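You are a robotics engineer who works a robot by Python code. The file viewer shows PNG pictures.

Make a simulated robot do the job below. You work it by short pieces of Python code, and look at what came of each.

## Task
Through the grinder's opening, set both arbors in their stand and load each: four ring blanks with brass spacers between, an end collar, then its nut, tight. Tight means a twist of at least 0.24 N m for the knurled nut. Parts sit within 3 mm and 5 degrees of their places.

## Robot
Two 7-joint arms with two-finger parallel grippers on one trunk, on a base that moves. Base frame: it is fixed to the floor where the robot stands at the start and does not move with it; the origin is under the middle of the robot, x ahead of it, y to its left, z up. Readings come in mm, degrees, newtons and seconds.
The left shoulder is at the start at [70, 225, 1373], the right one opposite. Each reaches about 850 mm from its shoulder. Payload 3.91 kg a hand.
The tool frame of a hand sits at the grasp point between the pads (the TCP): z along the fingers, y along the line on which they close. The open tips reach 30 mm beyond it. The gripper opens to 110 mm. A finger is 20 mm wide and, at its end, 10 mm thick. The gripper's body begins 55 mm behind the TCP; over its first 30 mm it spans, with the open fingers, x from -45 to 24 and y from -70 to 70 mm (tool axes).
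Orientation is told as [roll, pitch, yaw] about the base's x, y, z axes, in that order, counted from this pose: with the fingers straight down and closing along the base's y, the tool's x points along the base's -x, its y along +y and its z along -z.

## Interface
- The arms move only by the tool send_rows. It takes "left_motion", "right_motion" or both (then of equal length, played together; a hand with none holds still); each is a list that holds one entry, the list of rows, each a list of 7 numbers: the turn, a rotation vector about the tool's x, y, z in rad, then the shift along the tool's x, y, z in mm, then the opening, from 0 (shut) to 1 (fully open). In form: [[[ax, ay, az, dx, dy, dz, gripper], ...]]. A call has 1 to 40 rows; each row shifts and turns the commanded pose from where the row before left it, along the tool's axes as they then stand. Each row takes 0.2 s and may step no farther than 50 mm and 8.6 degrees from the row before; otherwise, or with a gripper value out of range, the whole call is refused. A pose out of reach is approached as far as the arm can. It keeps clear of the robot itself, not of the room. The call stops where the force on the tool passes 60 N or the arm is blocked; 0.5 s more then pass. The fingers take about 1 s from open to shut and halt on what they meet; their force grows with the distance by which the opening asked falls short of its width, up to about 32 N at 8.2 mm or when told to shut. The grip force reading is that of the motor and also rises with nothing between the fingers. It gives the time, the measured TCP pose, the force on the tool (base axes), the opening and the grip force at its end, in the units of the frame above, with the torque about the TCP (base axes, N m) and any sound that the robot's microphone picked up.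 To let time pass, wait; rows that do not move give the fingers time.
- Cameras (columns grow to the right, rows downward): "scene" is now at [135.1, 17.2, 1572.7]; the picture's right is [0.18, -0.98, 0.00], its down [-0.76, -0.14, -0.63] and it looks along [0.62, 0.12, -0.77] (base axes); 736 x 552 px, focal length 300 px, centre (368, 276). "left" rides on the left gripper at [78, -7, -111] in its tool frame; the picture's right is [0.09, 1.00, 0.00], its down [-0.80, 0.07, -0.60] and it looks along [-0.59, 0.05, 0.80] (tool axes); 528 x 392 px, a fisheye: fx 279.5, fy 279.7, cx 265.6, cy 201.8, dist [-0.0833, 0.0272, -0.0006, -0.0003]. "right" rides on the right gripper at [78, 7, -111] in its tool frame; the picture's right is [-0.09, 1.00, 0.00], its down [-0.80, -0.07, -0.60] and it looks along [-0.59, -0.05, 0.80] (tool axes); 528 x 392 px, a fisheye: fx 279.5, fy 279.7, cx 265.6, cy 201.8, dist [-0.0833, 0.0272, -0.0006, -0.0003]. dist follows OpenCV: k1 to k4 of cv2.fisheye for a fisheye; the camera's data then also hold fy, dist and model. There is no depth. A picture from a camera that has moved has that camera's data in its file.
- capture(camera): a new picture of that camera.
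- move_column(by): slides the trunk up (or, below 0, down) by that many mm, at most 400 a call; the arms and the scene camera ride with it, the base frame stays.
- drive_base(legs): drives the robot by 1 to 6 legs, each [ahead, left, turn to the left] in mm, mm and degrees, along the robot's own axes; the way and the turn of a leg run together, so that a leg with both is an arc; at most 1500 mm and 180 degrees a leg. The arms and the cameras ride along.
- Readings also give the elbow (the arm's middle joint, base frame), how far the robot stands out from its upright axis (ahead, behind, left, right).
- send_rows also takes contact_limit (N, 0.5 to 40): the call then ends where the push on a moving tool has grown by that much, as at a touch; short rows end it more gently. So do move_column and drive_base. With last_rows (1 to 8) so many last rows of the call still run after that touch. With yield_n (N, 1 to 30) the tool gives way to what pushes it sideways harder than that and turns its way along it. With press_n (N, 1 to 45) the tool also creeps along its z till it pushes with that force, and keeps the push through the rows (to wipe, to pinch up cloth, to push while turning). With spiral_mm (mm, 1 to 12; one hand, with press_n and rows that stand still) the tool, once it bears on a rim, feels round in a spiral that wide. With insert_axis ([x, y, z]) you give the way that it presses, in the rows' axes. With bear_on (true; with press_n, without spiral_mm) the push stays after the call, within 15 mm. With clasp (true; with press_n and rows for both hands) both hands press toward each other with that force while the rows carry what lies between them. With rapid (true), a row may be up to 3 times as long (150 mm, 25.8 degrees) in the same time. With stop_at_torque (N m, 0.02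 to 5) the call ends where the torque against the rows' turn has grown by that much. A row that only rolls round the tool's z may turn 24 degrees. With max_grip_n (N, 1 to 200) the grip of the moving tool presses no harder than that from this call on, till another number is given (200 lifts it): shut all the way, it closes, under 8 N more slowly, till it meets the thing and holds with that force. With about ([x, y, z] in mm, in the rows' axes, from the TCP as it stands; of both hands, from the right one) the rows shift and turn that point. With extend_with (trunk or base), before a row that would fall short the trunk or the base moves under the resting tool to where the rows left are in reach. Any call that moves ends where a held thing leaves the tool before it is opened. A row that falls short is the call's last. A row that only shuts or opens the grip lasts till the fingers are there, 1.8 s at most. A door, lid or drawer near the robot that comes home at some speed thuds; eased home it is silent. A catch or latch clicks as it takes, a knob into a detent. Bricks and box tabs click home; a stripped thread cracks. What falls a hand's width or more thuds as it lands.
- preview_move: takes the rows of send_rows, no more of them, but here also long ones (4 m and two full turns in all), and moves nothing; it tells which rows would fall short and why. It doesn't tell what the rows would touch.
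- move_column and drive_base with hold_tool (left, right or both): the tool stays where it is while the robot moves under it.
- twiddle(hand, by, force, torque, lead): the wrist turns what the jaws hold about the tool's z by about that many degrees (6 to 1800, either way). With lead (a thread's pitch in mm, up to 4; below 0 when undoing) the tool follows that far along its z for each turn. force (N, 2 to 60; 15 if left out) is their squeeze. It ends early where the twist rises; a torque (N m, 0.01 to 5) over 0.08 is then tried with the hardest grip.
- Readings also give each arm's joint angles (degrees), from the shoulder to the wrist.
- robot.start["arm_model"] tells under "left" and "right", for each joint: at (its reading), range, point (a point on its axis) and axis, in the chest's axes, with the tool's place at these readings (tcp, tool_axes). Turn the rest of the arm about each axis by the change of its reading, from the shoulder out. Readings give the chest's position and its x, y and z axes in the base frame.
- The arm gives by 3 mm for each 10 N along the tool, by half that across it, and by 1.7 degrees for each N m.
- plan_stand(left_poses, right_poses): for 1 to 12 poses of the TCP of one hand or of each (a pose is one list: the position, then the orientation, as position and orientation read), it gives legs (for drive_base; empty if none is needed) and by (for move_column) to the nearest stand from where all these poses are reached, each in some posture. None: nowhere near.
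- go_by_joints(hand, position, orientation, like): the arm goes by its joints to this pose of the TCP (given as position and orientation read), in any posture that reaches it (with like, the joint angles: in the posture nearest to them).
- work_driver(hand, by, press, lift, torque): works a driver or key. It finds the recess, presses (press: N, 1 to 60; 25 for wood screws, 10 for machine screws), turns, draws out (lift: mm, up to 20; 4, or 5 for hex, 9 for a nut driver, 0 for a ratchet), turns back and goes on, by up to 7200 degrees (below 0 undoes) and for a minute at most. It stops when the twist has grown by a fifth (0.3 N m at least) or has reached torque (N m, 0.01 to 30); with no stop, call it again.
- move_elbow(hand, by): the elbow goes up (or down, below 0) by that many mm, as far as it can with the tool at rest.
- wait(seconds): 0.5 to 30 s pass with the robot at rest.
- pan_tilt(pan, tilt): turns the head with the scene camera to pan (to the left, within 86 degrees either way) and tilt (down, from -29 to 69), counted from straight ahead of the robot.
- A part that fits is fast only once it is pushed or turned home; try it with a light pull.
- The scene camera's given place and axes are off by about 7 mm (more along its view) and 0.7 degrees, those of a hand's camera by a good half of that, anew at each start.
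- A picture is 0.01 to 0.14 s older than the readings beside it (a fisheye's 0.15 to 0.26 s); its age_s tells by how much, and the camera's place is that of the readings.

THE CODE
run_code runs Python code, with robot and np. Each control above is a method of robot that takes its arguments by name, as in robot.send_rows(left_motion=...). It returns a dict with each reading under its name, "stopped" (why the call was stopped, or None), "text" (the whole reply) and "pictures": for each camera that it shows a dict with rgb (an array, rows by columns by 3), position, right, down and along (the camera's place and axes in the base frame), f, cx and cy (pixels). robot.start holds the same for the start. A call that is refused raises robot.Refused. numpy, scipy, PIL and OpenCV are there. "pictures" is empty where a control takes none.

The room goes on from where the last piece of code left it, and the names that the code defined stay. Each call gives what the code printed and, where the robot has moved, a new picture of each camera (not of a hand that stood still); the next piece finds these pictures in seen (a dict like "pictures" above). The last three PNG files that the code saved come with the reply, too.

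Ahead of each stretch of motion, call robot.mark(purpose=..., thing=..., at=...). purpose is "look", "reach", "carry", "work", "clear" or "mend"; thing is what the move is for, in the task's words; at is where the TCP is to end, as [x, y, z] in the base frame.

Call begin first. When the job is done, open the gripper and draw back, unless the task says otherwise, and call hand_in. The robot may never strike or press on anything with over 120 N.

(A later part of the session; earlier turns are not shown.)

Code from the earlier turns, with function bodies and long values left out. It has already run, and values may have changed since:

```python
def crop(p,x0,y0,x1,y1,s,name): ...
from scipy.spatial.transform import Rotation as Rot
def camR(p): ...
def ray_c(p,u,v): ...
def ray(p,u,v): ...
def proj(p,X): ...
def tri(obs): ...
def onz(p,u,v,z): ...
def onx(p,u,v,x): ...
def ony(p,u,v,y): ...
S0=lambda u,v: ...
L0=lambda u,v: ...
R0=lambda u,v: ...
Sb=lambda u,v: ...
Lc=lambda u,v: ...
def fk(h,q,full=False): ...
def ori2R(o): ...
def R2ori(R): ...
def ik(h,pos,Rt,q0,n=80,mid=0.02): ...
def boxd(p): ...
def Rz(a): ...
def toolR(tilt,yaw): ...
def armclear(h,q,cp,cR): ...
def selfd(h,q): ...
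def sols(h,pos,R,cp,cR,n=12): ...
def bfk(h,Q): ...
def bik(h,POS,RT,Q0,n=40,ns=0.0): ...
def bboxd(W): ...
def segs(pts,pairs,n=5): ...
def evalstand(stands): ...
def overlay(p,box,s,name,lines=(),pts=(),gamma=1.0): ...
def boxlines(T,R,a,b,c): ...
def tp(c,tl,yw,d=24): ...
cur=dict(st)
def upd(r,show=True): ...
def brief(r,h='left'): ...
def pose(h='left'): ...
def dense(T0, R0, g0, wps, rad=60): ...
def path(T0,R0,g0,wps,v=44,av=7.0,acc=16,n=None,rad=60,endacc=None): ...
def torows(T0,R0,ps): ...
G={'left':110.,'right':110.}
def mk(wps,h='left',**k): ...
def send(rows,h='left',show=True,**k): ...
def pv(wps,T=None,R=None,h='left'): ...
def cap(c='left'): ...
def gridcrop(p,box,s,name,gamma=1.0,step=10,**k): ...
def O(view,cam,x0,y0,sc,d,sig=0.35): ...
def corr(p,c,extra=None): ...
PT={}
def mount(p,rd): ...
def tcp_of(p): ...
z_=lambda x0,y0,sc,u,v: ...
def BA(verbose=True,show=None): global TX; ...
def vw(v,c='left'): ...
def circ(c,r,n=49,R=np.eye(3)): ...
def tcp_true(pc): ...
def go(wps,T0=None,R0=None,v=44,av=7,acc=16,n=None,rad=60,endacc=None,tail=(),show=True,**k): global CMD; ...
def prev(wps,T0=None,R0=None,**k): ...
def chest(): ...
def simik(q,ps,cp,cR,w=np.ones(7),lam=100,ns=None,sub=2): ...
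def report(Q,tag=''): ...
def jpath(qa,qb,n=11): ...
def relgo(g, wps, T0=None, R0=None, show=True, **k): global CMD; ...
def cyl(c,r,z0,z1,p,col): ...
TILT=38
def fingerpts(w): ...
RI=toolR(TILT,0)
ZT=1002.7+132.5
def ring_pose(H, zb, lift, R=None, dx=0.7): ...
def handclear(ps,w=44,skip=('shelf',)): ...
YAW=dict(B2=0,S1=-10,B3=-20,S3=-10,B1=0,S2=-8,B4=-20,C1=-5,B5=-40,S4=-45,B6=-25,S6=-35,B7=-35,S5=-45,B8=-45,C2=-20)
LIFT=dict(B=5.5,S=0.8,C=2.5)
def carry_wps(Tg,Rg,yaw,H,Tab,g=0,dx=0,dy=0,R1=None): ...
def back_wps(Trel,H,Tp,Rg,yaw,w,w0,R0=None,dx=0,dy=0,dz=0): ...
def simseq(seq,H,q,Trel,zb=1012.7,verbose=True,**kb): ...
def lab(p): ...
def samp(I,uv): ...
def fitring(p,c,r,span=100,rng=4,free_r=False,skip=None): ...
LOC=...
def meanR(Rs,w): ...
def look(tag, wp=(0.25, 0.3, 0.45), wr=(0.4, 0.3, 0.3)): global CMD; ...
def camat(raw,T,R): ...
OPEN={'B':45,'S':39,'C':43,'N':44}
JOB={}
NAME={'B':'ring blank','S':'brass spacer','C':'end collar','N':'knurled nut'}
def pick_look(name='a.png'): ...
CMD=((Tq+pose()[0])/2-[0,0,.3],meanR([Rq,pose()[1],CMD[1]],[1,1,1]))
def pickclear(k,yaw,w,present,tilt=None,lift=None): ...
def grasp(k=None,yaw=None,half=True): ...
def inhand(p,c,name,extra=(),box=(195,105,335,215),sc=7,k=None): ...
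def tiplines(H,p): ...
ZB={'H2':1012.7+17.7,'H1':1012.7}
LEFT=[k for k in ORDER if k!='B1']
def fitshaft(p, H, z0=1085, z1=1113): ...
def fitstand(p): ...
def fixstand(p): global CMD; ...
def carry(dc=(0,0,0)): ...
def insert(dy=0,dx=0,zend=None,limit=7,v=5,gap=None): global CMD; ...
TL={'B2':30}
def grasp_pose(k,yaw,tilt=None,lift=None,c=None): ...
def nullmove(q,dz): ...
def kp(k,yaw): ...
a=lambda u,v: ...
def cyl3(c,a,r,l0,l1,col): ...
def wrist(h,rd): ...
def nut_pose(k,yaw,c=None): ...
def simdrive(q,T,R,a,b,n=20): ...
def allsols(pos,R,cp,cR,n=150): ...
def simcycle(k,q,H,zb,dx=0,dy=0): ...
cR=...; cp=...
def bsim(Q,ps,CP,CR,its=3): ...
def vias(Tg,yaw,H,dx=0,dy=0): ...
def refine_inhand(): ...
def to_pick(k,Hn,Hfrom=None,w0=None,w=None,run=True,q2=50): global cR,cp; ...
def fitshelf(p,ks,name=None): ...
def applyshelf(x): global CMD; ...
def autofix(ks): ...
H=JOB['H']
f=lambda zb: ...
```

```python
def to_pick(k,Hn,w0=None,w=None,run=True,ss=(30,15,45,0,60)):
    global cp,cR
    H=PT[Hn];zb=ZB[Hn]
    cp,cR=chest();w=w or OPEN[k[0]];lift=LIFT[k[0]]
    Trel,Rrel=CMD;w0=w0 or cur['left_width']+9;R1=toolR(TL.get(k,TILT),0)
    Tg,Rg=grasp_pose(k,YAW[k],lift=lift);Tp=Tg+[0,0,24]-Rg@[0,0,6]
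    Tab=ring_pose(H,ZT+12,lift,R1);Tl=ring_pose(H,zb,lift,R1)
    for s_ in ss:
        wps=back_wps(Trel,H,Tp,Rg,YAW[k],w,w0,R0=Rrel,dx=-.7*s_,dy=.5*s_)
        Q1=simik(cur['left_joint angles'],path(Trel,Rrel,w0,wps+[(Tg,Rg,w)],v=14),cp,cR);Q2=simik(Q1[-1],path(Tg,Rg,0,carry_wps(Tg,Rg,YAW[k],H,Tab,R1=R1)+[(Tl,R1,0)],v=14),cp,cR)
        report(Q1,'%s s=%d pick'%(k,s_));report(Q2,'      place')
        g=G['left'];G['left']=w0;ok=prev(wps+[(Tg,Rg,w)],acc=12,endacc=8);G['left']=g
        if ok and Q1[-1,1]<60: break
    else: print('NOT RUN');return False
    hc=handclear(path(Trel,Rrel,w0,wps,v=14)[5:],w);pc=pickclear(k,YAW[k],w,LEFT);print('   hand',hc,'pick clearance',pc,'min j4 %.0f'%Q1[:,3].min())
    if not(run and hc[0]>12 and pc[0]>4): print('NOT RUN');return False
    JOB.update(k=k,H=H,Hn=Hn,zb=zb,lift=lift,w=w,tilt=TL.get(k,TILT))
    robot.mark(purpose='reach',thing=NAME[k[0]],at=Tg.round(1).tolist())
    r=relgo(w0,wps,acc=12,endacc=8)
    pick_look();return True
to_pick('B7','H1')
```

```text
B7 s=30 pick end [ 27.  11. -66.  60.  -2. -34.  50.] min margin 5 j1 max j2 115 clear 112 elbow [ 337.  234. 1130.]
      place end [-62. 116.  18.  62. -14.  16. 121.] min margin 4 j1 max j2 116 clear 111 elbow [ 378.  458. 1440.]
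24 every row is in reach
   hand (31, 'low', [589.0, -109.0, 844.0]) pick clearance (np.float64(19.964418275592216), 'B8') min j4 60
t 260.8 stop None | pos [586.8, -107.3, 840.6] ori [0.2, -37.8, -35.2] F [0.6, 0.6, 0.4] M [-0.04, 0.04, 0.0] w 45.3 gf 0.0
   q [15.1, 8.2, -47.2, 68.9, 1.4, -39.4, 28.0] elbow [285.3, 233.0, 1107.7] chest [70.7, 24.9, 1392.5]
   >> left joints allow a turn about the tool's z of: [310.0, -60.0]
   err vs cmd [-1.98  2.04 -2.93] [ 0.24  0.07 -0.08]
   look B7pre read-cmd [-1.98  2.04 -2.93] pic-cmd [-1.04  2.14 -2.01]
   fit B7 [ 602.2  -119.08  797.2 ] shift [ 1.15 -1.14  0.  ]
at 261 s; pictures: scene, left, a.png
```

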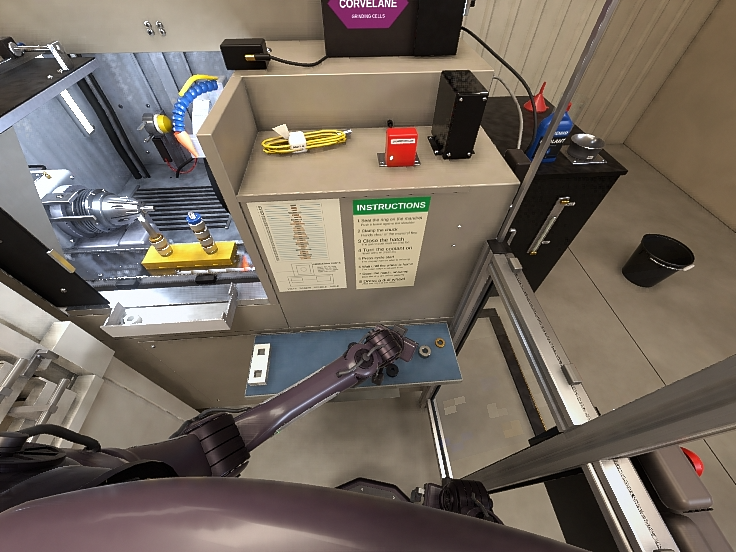

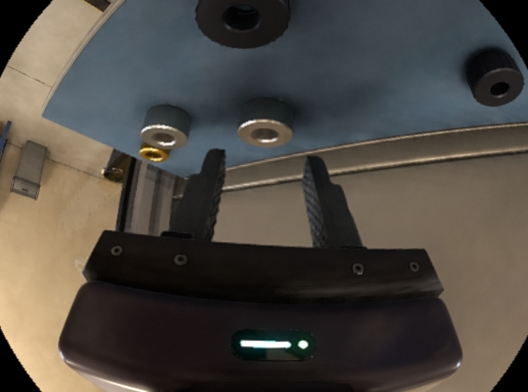

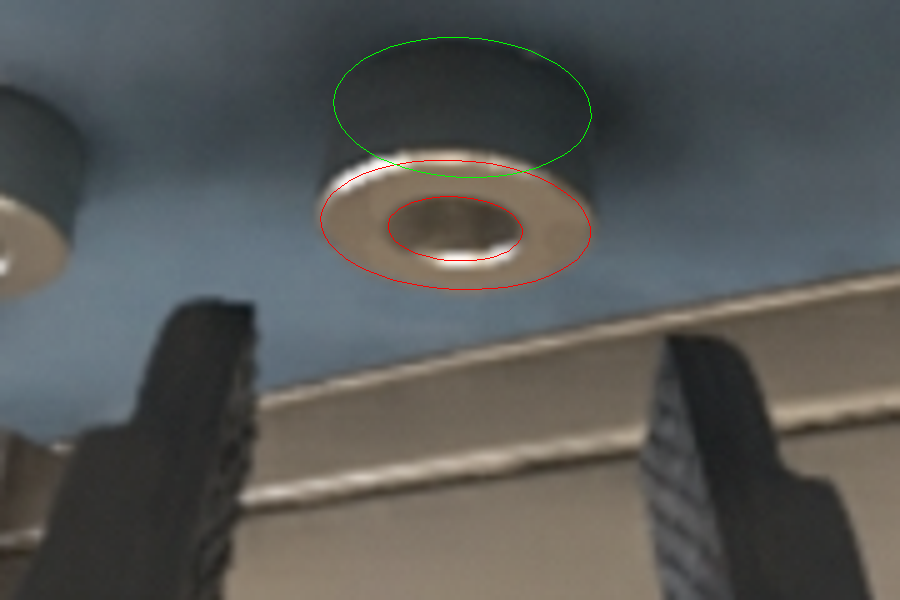

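```python
if grasp() and carry(): refine_inhand()
```

```text
t 263.3 stop None | pos [591.7, -111.1, 814.7] ori [0.1, -38.0, -35.2] F [0.8, 0.0, 1.2] M [0.02, 0.02, 0.01] w 32.7 gf 32.3
   q [17.1, 5.2, -47.7, 60.4, 2.1, -34.2, 27.7] elbow [291.2, 217.0, 1107.9] chest [70.6, 24.7, 1392.6]
   >> left joints allow a turn about the tool's z of: [310.0, -60.0]
   err vs cmd [-0.6   1.05 -0.1 ] [ 0.06 -0.05 -0.14]
   look B7grip read-cmd [-0.6   1.05 -0.1 ] pic-cmd [-0.48  0.48  0.11]
   grip ok True
   hand (39, 'wallR', [583.0, -46.0, 881.0])
26 every row is in reach
t 269.5 stop None | pos [793.6, 518.4, 1179.8] ori [0.1, -37.9, -0.1] F [0.2, 0.4, -1.4] M [-0.03, 0.04, 0.0] w 32.7 gf 31.9
   q [44.8, 67.0, -16.9, 56.3, -65.3, -21.4, 68.1] elbow [349.4, 468.7, 1317.0] chest [72.5, 29.1, 1392.4]
   >> left joints allow a turn about the tool's z of: [260.0, -360.0]
   err vs cmd [ 1.22 -2.47 -0.72] [ 0.08  0.1  -0.04]
   look B7above read-cmd [ 1.22 -2.47 -0.72] pic-cmd [ 1.06 -0.49 -0.47]
   stand shift [-1.02 -0.84  0.75] 61 0.22
   in hand -0.3 [-0.09 -0.   -0.08]
at 270 s; pictures: scene, left, b.png
```

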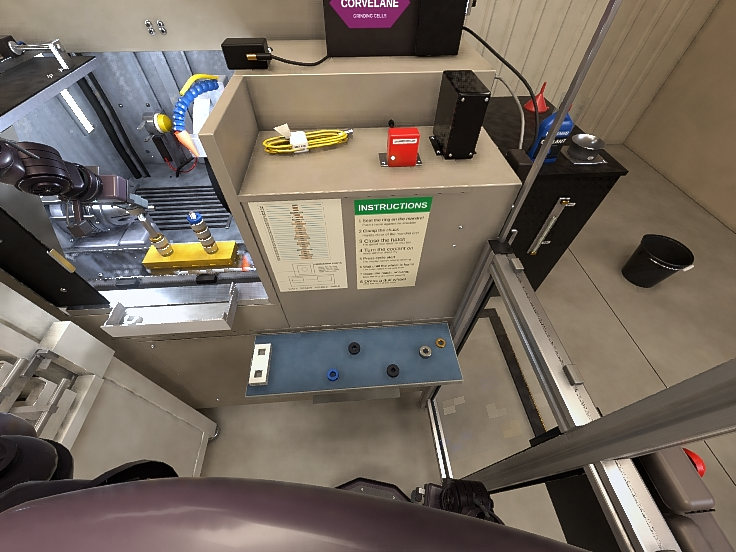

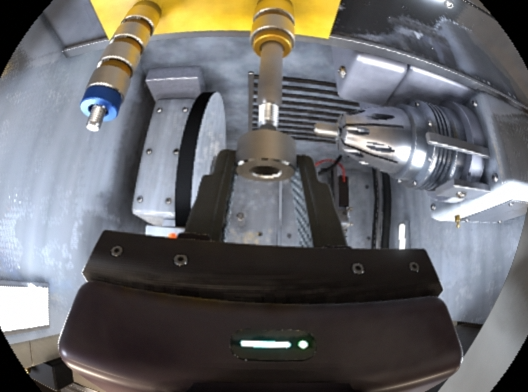

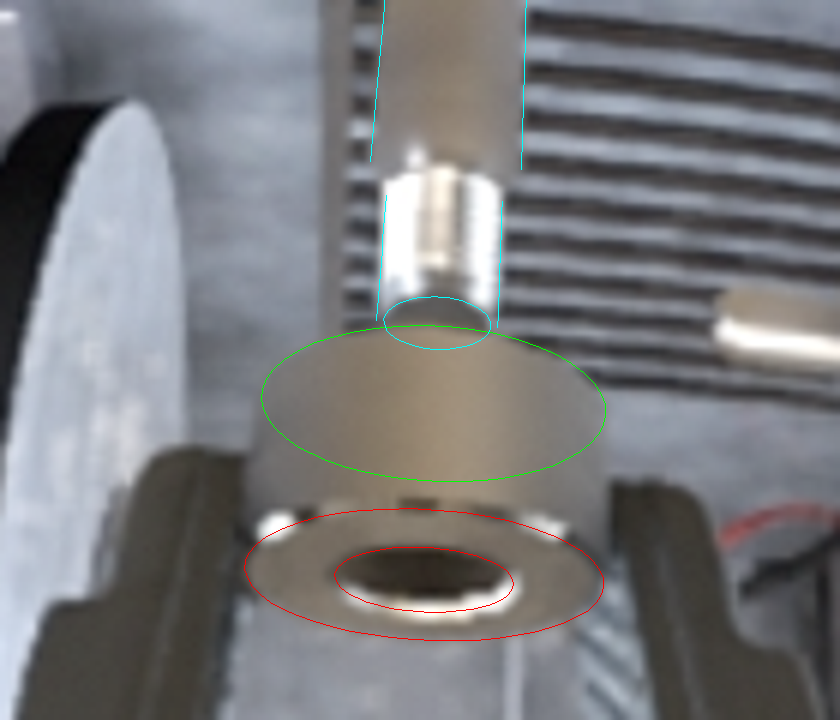

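```python
if insert(dx=0.5,dy=0.3):
    ZB['H1']=1082.5;to_pick('S5','H1',run=False,ss=(45,30,60))
```

```text
t 273.4 stop None | pos [792.5, 519.5, 1101.5] ori [0.1, -38.0, -0.1] F [0.7, 1.4, 0.1] M [0.02, 0.02, 0.0] w 32.7 gf 32.4
   q [34.8, 64.8, -17.2, 55.1, -54.6, -16.9, 65.4] elbow [343.2, 465.9, 1295.2] chest [72.6, 29.3, 1392.4]
   >> left joints allow a turn about the tool's z of: [260.0, -360.0]
   err vs cmd [ 0.03 -1.08  1.3 ] [ 0.08 -0.   -0.04]
   look B7down read-cmd [ 0.03 -1.08  1.3 ] pic-cmd [0.36 1.71 0.97]
   stand shift [ 1.11  0.74 -2.34] 72 0.35
   ring top [ 803.37  520.59 1085.67] underside 1068.0 seat 1064.4
   seated False
at 273 s; pictures: scene, left, c.png
```

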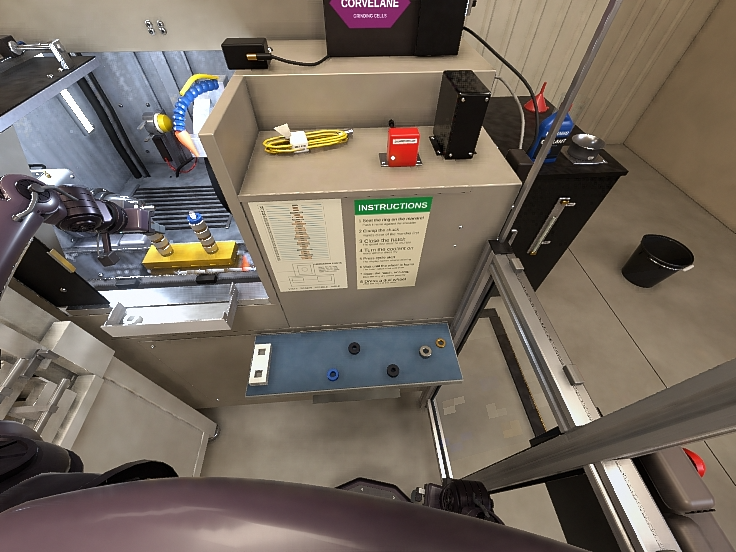

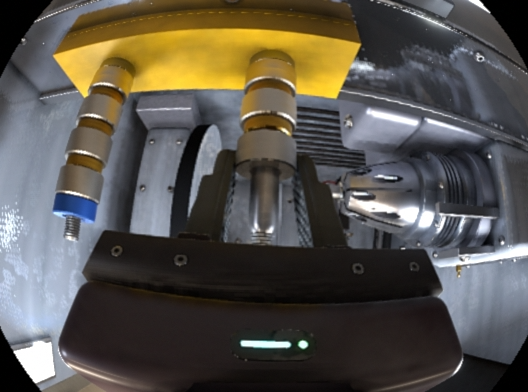

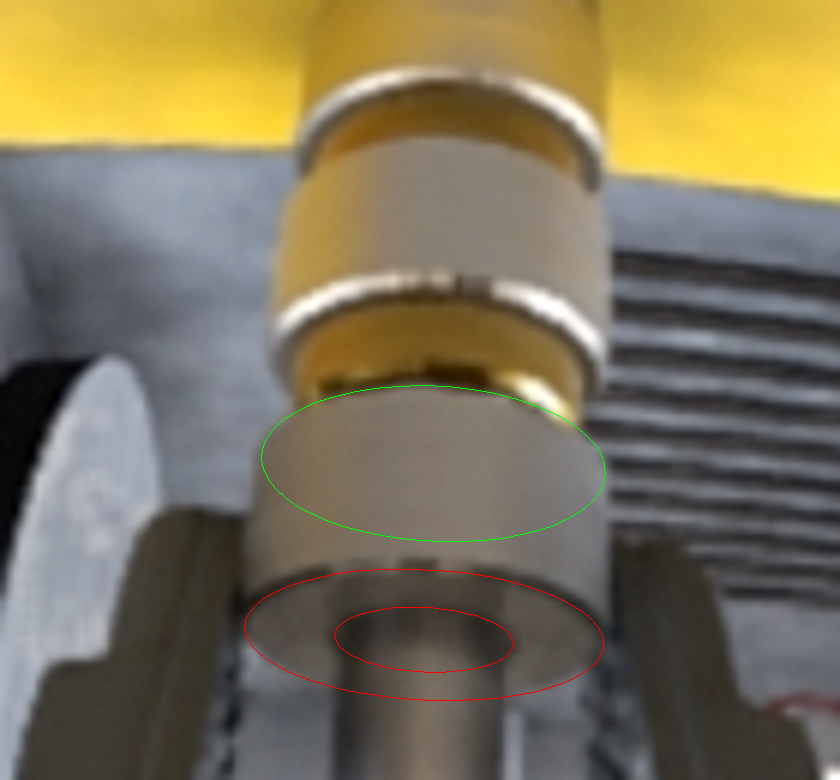

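```python
LEFT.remove('B7');ZB['H1']=1082.5
SINK=[2.5]
def relgo(g,wps,T0=None,R0=None,show=True,**k):
    global CMD
    if T0 is None: T0,R0=CMD
    ps=[];T1=T0
    if SINK[0]: T1=T0-[0,0,SINK[0]];ps=[(T1,R0,0)];SINK[0]=0
    ps+=[(T1,R0,g)]+path(T1,R0,g,wps,**k)
    r=send(torows(T0,R0,ps),show=show);CMD=(ps[-1][0],ps[-1][1]) if not r['stopped'] else pose()
    if show: print('   err vs cmd',pose()[0]-ps[-1][0],np.degrees(Rot.from_matrix(pose()[1]@ps[-1][1].T).as_rotvec()))
    return r
CMD=(CMD[0]-[0,0,1.0],CMD[1])
to_pick('S5','H1',run=False,ss=(45,30,60))
```

```text
S5 s=45 pick end [ 31. -13. -50.  28.  -4. -17.  21.] min margin 10 j2 max j2 84 clear 105 elbow [ 328.  112. 1153.]
      place end [ 29.  66. -12.  59. -51. -16.  66.] min margin 12 j2 max j2 77 clear 106 elbow [ 331.  475. 1290.]
27 left hand would fall short: row 26 (row 26: the arm would meet the robot's body; short by 12.0 mm and 0.0 degrees; another posture of the arm reaches the last pose; with extend_with the robot looks for a place from which the rows are in reach)
S5 s=30 pick end [ 32. -13. -51.  28.  -4. -17.  22.] min margin 10 j2 max j2 83 clear 105 elbow [ 329.  112. 1153.]
      place end [ 30.  67. -16.  59. -50. -14.  68.] min margin 12 j2 max j2 81 clear 106 elbow [ 331.  478. 1296.]
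26 every row is in reach
   hand (32, 'low', [588.0, -219.0, 838.0]) pick clearance (np.float64(20.22482116064908), 'B8') min j4 28
NOT RUN
at 273 s; pictures: scene
```

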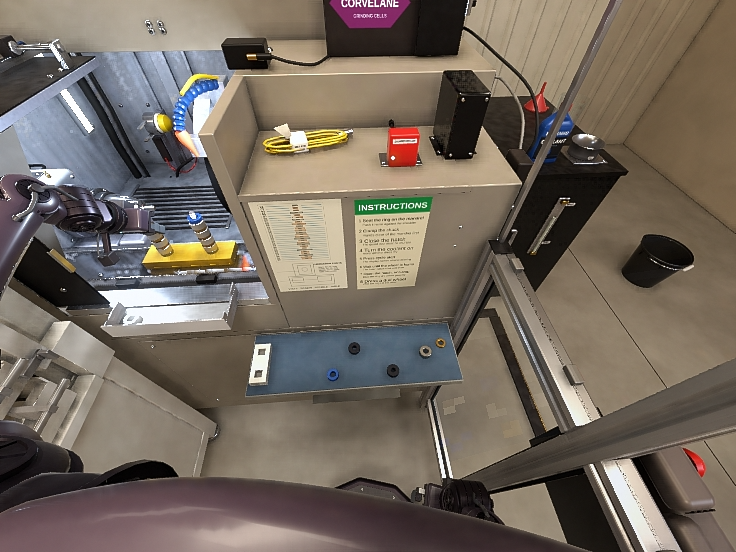

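```python
if to_pick('S5','H1',ss=(15,30)):
    x=fitshelf(camat(cap(),*CMD),['S5','B8'],'b.png')
```

```text
S5 s=15 pick end [ 32. -12. -52.  28.  -4. -17.  24.] min margin 11 j2 max j2 82 clear 105 elbow [ 330.  113. 1154.]
      place end [-57. 111.  19.  66. -15.  11. 116.] min margin 9 j1 max j2 111 clear 111 elbow [ 360.  474. 1438.]
26 every row is in reach
   hand (32, 'low', [588.0, -219.0, 838.0]) pick clearance (np.float64(20.22482116064908), 'B8') min j4 28
t 280.3 stop None | pos [587.1, -219.3, 835.5] ori [0.3, -41.9, -50.1] F [0.2, 1.2, 0.1] M [0.01, 0.02, 0.01] w 38.7 gf 0.1
   q [33.7, -2.4, -66.7, 44.6, -6.4, -24.4, 41.3] elbow [351.1, 155.8, 1146.0] chest [70.9, 24.6, 1392.6]
   >> left joints allow a turn about the tool's z of: [300.0, -50.0]
   err vs cmd [-0.95  0.15 -2.34] [ 0.22 -0.11  0.1 ]
   look S5pre read-cmd [-0.95  0.15 -2.34] pic-cmd [ 1.14  2.32 -0.6 ]
   fit S5 [ 597.74 -230.18  786.4 ] shift [-1.47  2.57  0.  ]
      S5 [-1.38  2.47]
      B8 [-0.53  2.5 ]
   camera off [-0.02 -1.62  0.53 -0.05 -0.03  0.01] res [ 1.1  0.3 -1.1  0.1]
at 280 s; pictures: scene, left, a.png, b.png
```

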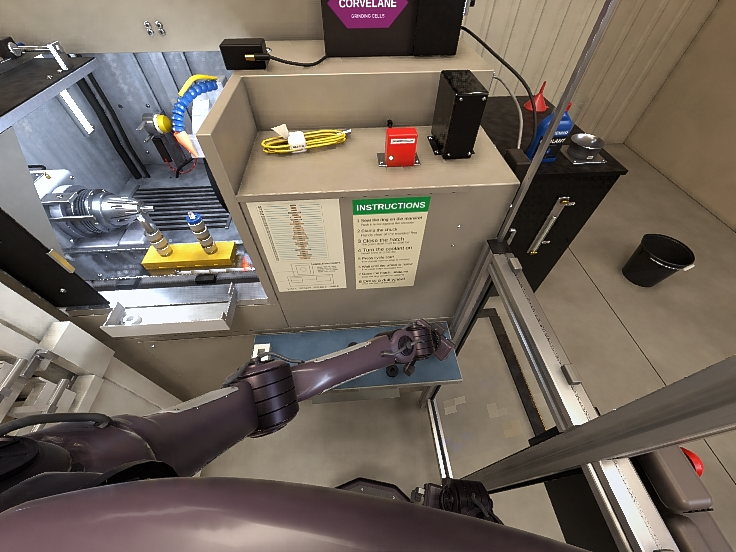

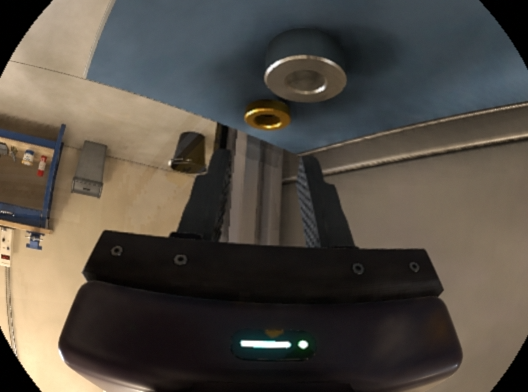

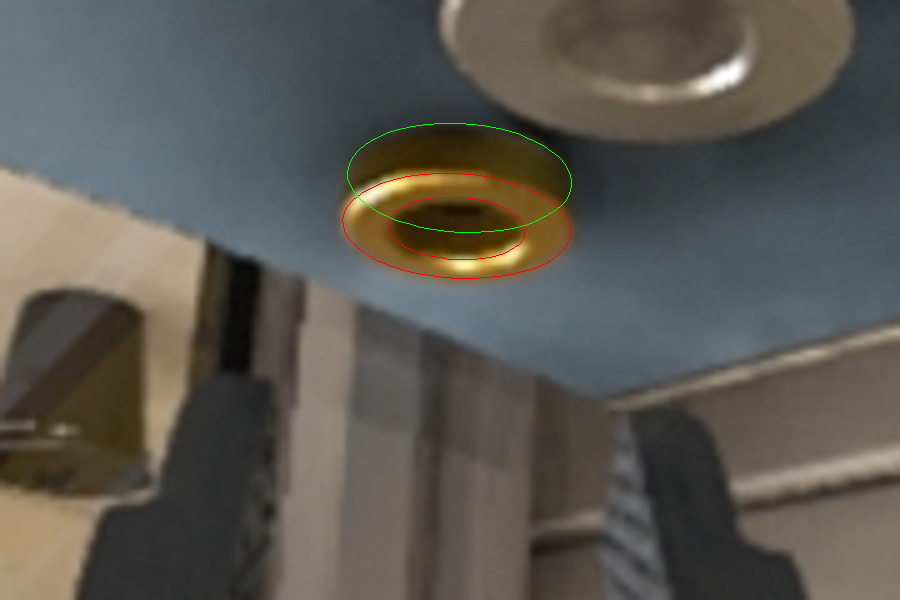

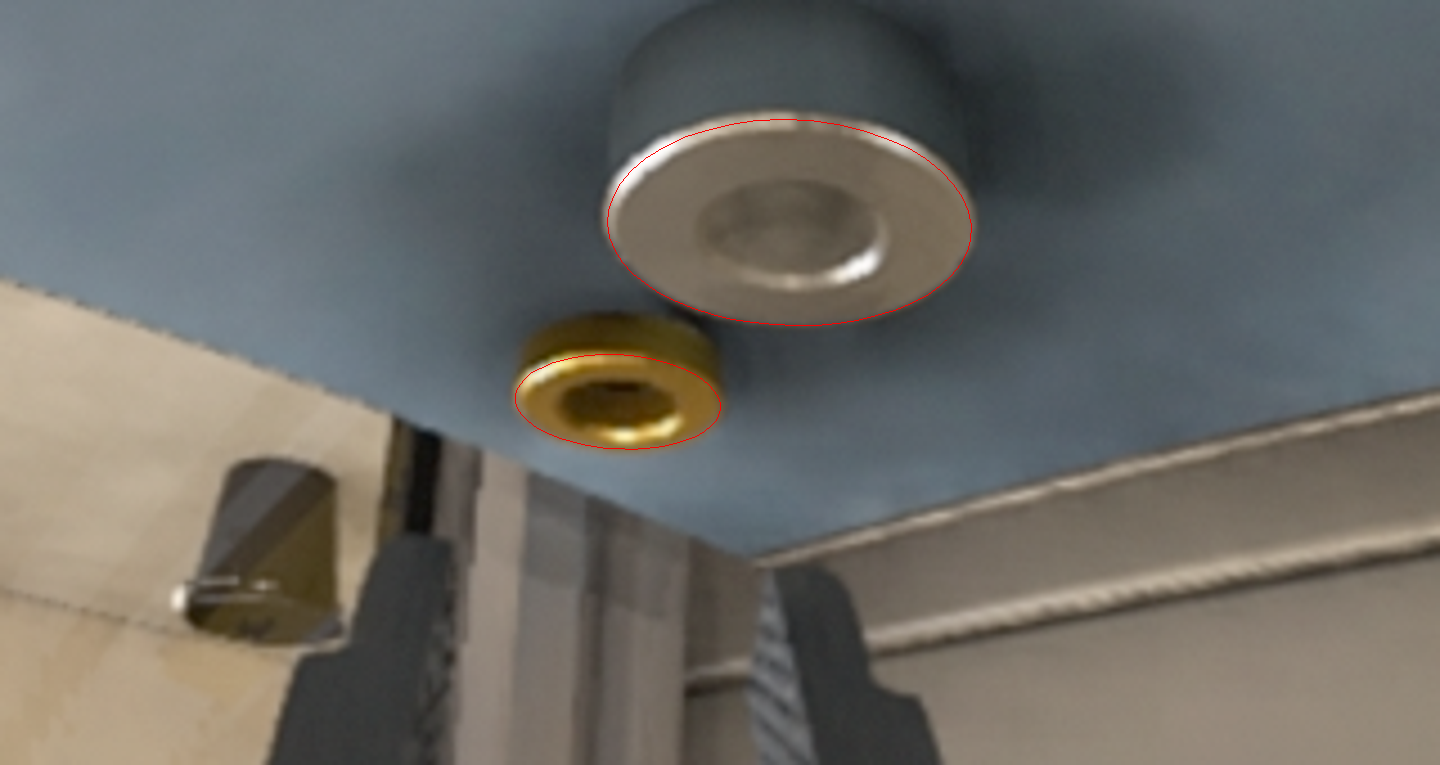

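```python
for k in ('S5','B8'): LOC[k]=LOC[k]+[0,1.8,0]
applyshelf(np.array([0,0,.4,0,0,0]))
Tg,Rg=grasp_pose('S5',YAW['S5'],lift=.9,c=JOB['c'])
if prev([(Tg+[0,0,12],Rg,39,6),(Tg-[0,0,1],Rg,39)],v=12,acc=7,endacc=5) and grasp() and carry(): refine_inhand()
```

```text
refit [-0.91  0.14  0.  ]
5 every row is in reach
t 282.4 stop None | pos [589.3, -222.9, 809.0] ori [-0.1, -42.1, -49.7] F [-0.5, 0.3, 0.6] M [0.0, -0.03, -0.02] w 26.5 gf 31.7
   q [35.0, -8.7, -66.8, 30.6, -4.8, -16.7, 40.2] elbow [342.5, 124.6, 1156.4] chest [70.8, 24.4, 1392.6]
   >> left joints allow a turn about the tool's z of: [290.0, -20.0]
   err vs cmd [-0.64 -2.05 -0.39] [-0.12 -0.01  0.23]
   look S5grip read-cmd [-0.64 -2.05 -0.39] pic-cmd [ 1.09 -0.11 -0.32]
   grip ok True
   hand (37, 'wallR', [584.0, -154.0, 872.0])
27 every row is in reach
t 288.9 stop None | pos [794.7, 519.8, 1173.9] ori [0.2, -42.0, -0.3] F [0.0, 0.1, -0.1] M [0.04, -0.01, 0.02] w 26.4 gf 32.3
   q [-42.5, 110.6, 14.6, 69.4, -24.0, 12.3, 112.4] elbow [343.1, 474.5, 1460.2] chest [71.5, 28.0, 1393.5]
   >> left joints allow a turn about the tool's z of: [340.0, -70.0]
   err vs cmd [ 3.02 -1.07 -0.94] [ 0.15 -0.   -0.17]
   look S5above read-cmd [ 3.02 -1.07 -0.94] pic-cmd [ 3.86 -1.56 -1.17]
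   stand shift [-1.78 -0.34  0.67] 55 0.34
   in hand 2.0 [0.6  0.03 0.49]
at 289 s; pictures: scene, left, b.png
```

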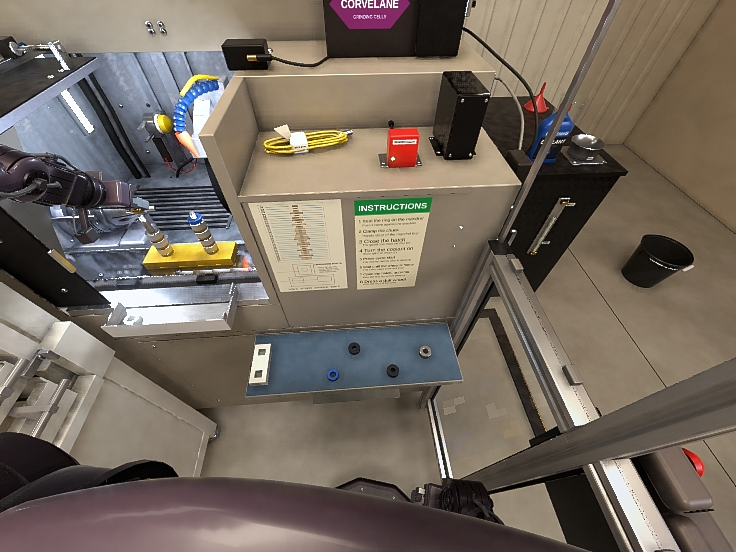

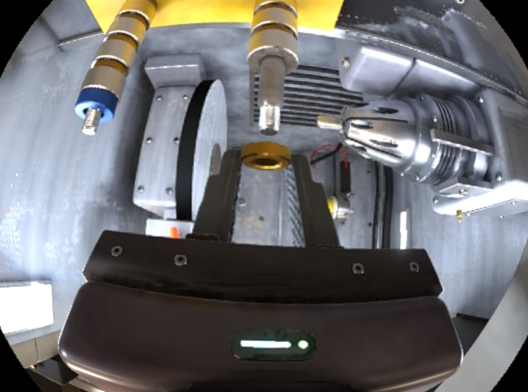

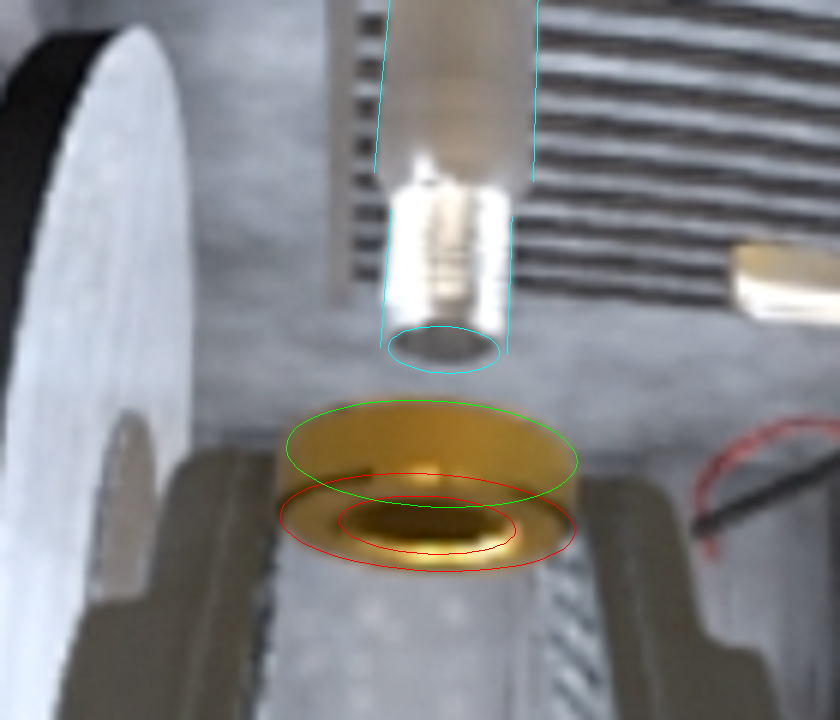

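```python
if insert(dx=0.9,gap=0.5):
    ZB['H1']=1090.2
    if to_pick('B8','H1',ss=(30,15,45)) and np.linalg.norm(JOB['c']-LOC['B8'])<3.5 and grasp() and carry(): refine_inhand()
```

```text
t 292.6 stop None | pos [789.7, 519.5, 1112.1] ori [-0.3, -42.1, 0.1] F [0.3, 1.2, 2.9] M [0.11, -0.08, -0.01] w 26.4 gf 31.6
   q [-55.7, 110.7, 17.9, 67.6, -14.4, 10.7, 115.7] elbow [355.9, 473.1, 1441.3] chest [71.2, 27.9, 1393.6]
   >> left joints allow a turn about the tool's z of: [340.0, -60.0]
   err vs cmd [-1.39 -1.04 -0.05] [-0.22 -0.1  -0.1 ]
   look S5down read-cmd [-1.39 -1.04 -0.05] pic-cmd [-0.16 -0.13  0.12]
   stand shift [ 1.07  1.1  -1.04] 72 0.35
   ring top [ 802.77  519.33 1090.99] underside 1084.1 seat 1082.5
   seated True
B8 s=30 pick end [ 20.  -1. -51.  54.  -2. -31.  24.] min margin 13 j1 max j2 110 clear 113 elbow [ 297.  183. 1117.]
      place end [ 40.  65. -19.  53. -57. -18.  65.] min margin 17 j5 max j2 82 clear 98 elbow [ 350.  466. 1304.]
25 every row is in reach
   hand (39, 'tray', [563.0, 279.0, 1055.0]) pick clearance (np.float64(39.213659189845224), 'N2') min j4 54
t 299.4 stop None | pos [559.3, -166.7, 843.6] ori [-0.1, -38.0, -44.8] F [-0.1, 0.7, 0.1] M [0.0, 0.0, 0.01] w 44.5 gf 0.0
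   q [17.6, 3.1, -49.8, 64.7, -2.5, -37.8, 24.2] elbow [289.5, 205.9, 1109.8] chest [70.6, 24.7, 1393.0]
   >> left joints allow a turn about the tool's z of: [310.0, -50.0]
   err vs cmd [-0.45  1.53  0.07] [-0.06  0.06  0.14]
   look B8pre read-cmd [-0.45  1.53  0.07] pic-cmd [-0.93  1.96  0.37]
   fit B8 [ 570.22 -177.25  797.2 ] shift [-0.12  1.58  0.  ]
t 301.6 stop None | pos [564.2, -170.3, 815.0] ori [-0.1, -38.0, -44.8] F [0.3, 0.5, 2.4] M [0.0, -0.03, 0.0] w 33.2 gf 32.6
   q [19.5, 0.0, -50.2, 55.5, -1.7, -32.2, 23.6] elbow [297.0, 185.9, 1113.8] chest [70.5, 24.5, 1393.0]
   >> left joints allow a turn about the tool's z of: [300.0, -40.0]
   err vs cmd [ 1.54 -0.61  0.2 ] [-0.06  0.06  0.14]
   look B8grip read-cmd [ 1.54 -0.61  0.2 ] pic-cmd [1.07 0.38 1.06]
   grip ok True
   hand (47, 'stack', [728.0, 473.0, 1175.0])
26 every row is in reach
t 308.3 stop None | pos [794.8, 518.1, 1180.1] ori [-0.1, -38.1, 0.2] F [-0.4, 0.7, -0.9] M [0.0, 0.0, 0.04] w 33.2 gf 31.7
   q [46.1, 67.0, -17.9, 56.0, -65.5, -21.4, 68.4] elbow [355.6, 468.1, 1320.5] chest [71.3, 27.2, 1388.4]
   >> left joints allow a turn about the tool's z of: [260.0, -360.0]
   err vs cmd [ 1.1  -2.77 -0.94] [-0.08 -0.1   0.14]
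   look B8above read-cmd [ 1.1  -2.77 -0.94] pic-cmd [ 2.25 -1.54  0.  ]
   stand shift [-0.67 -0.08  1.7 ] 59 0.2
   in hand 1.6 [0.48 0.02 0.44]
at 308 s; pictures: scene, left, c.png, a.png, b.png
```

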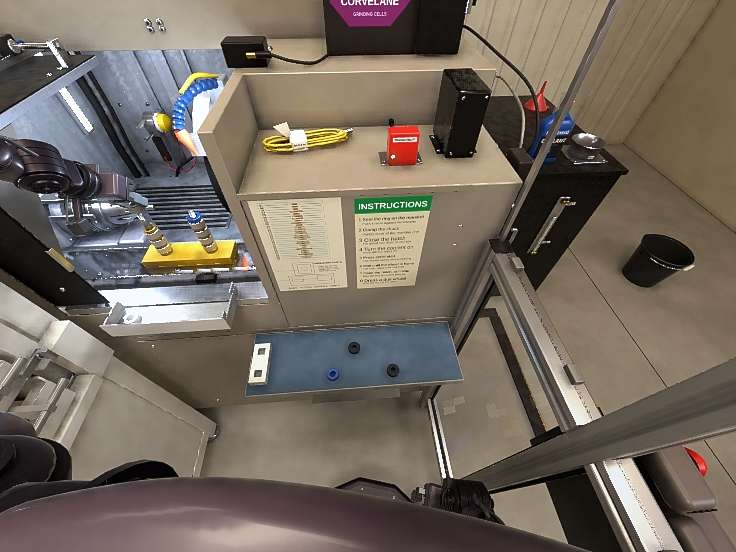

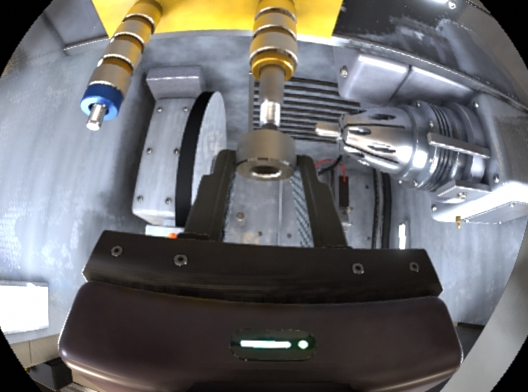

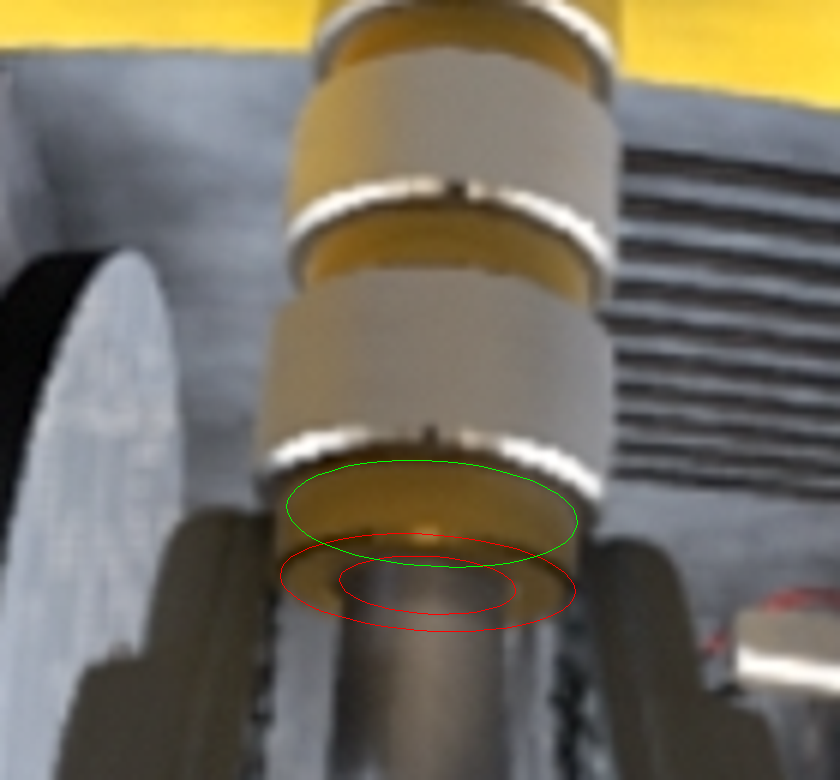

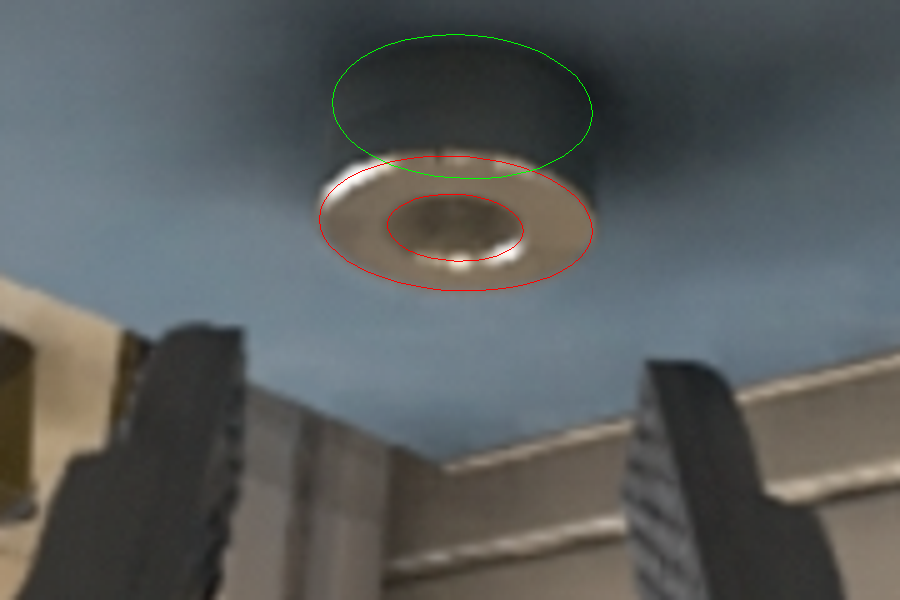

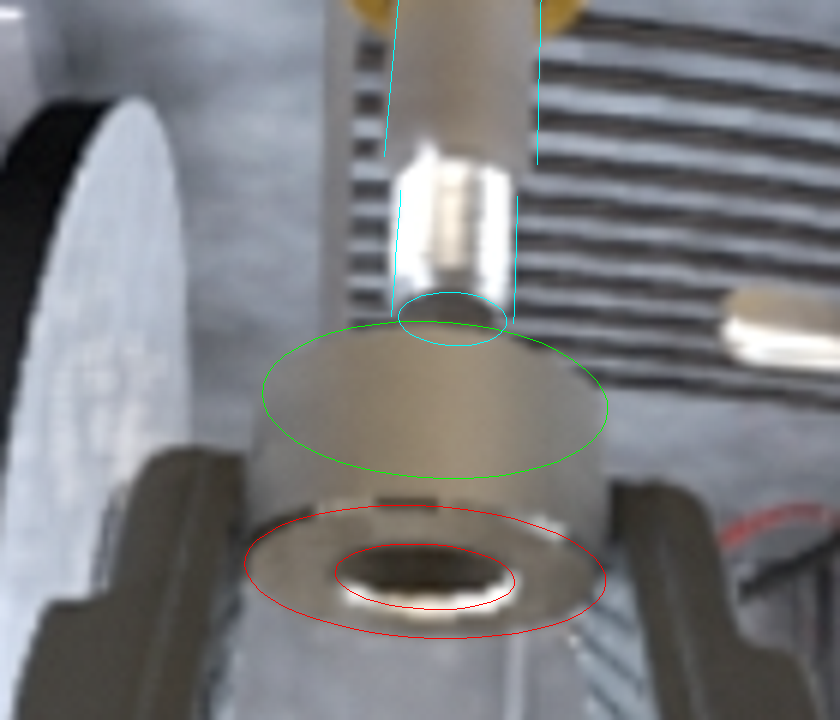

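```python
if insert(dx=0.3,dy=-0.4,gap=0):
    ZB['H1']=1108.2
    if to_pick('C2','H1',ss=(45,30,15)) and np.linalg.norm(JOB['c']-LOC['C2'])<3.5 and grasp() and carry(): refine_inhand()
```

```text
t 311.1 stop None | pos [792.3, 520.3, 1126.9] ori [-0.1, -38.1, 0.2] F [-0.4, -0.1, -0.8] M [0.02, 0.05, -0.01] w 33.2 gf 32.0
   q [38.0, 66.4, -17.6, 56.1, -58.2, -17.7, 67.2] elbow [345.0, 470.8, 1302.9] chest [71.2, 27.3, 1388.4]
   >> left joints allow a turn about the tool's z of: [260.0, -360.0]
   err vs cmd [-0.92 -0.25  1.3 ] [-0.08 -0.1   0.14]
   look B8down read-cmd [-0.92 -0.25  1.3 ] pic-cmd [-1.82  1.31  0.31]
   stand shift [ 0.67  1.13 -1.15] 70 0.39
   ring top [ 802.57  520.26 1109.59] underside 1091.9 seat 1090.2
   seated True
C2 s=45 pick end [-16.  22. -28.  92.   9. -34.  23.] min margin 16 j4 max j2 86 clear 104 elbow [ 152.  342. 1113.]
      place end [ 39.  62.  -8.  53. -62. -26.  60.] min margin 13 j5 max j2 68 clear 94 elbow [ 355.  458. 1289.]
21 every row is in reach
   hand (34, 'tray', [548.0, 286.0, 1047.0]) pick clearance (np.float64(57.87037355323838), 'N1') min j4 57
t 317.1 stop None | pos [505.5, 95.1, 840.2] ori [0.1, -37.8, -20.2] F [0.9, 0.6, -0.8] M [0.03, 0.0, 0.04] w 41.8 gf 0.2
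   q [7.1, 46.2, -66.1, 98.5, 15.0, -41.3, 57.4] elbow [273.0, 416.4, 1177.7] chest [69.6, 26.7, 1394.6]
   >> left joints allow a turn about the tool's z of: [290.0, -180.0]
   err vs cmd [-2.74  2.06 -0.33] [ 0.14  0.16 -0.14]
   look C2pre read-cmd [-2.74  2.06 -0.33] pic-cmd [-2.25  3.06 -0.32]
   fit C2 [520.44  86.44 791.  ] shift [-1.88 -1.47  0.  ]
t 319.4 stop None | pos [509.2, 89.8, 812.2] ori [-0.1, -37.8, -20.2] F [0.1, -0.4, -0.9] M [0.01, 0.05, -0.01] w 30.4 gf 31.8
   q [8.4, 42.5, -67.7, 91.7, 15.4, -38.2, 57.7] elbow [275.1, 399.0, 1162.2] chest [69.7, 26.6, 1394.3]
   >> left joints allow a turn about the tool's z of: [290.0, -180.0]
   err vs cmd [-1.23 -0.28  0.4 ] [-0.01  0.21 -0.26]
   look C2grip read-cmd [-1.23 -0.28  0.4 ] pic-cmd [-0.2   1.18  0.14]
   grip ok True
   hand (42, 'tray', [583.0, 274.0, 1055.0])
21 every row is in reach
t 324.8 stop None | pos [792.2, 523.1, 1178.0] ori [0.2, -38.2, 0.2] F [1.3, 0.2, 0.3] M [-0.02, 0.0, 0.01] w 30.4 gf 32.2
   q [45.5, 68.6, -20.3, 57.1, -64.2, -19.2, 69.9] elbow [349.0, 473.2, 1320.2] chest [71.7, 28.6, 1391.3]
   >> left joints allow a turn about the tool's z of: [260.0, -360.0]
   err vs cmd [-0.18  2.23  0.35] [ 0.16 -0.2   0.32]
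   look C2above read-cmd [-0.18  2.23  0.35] pic-cmd [-0.44  0.87 -1.  ]
   stand shift [-1.1   1.07  0.16] 63 0.33
   in hand 0.3 [0.09 0.   0.09]
at 325 s; pictures: scene, c.png, a.png, b.png
```

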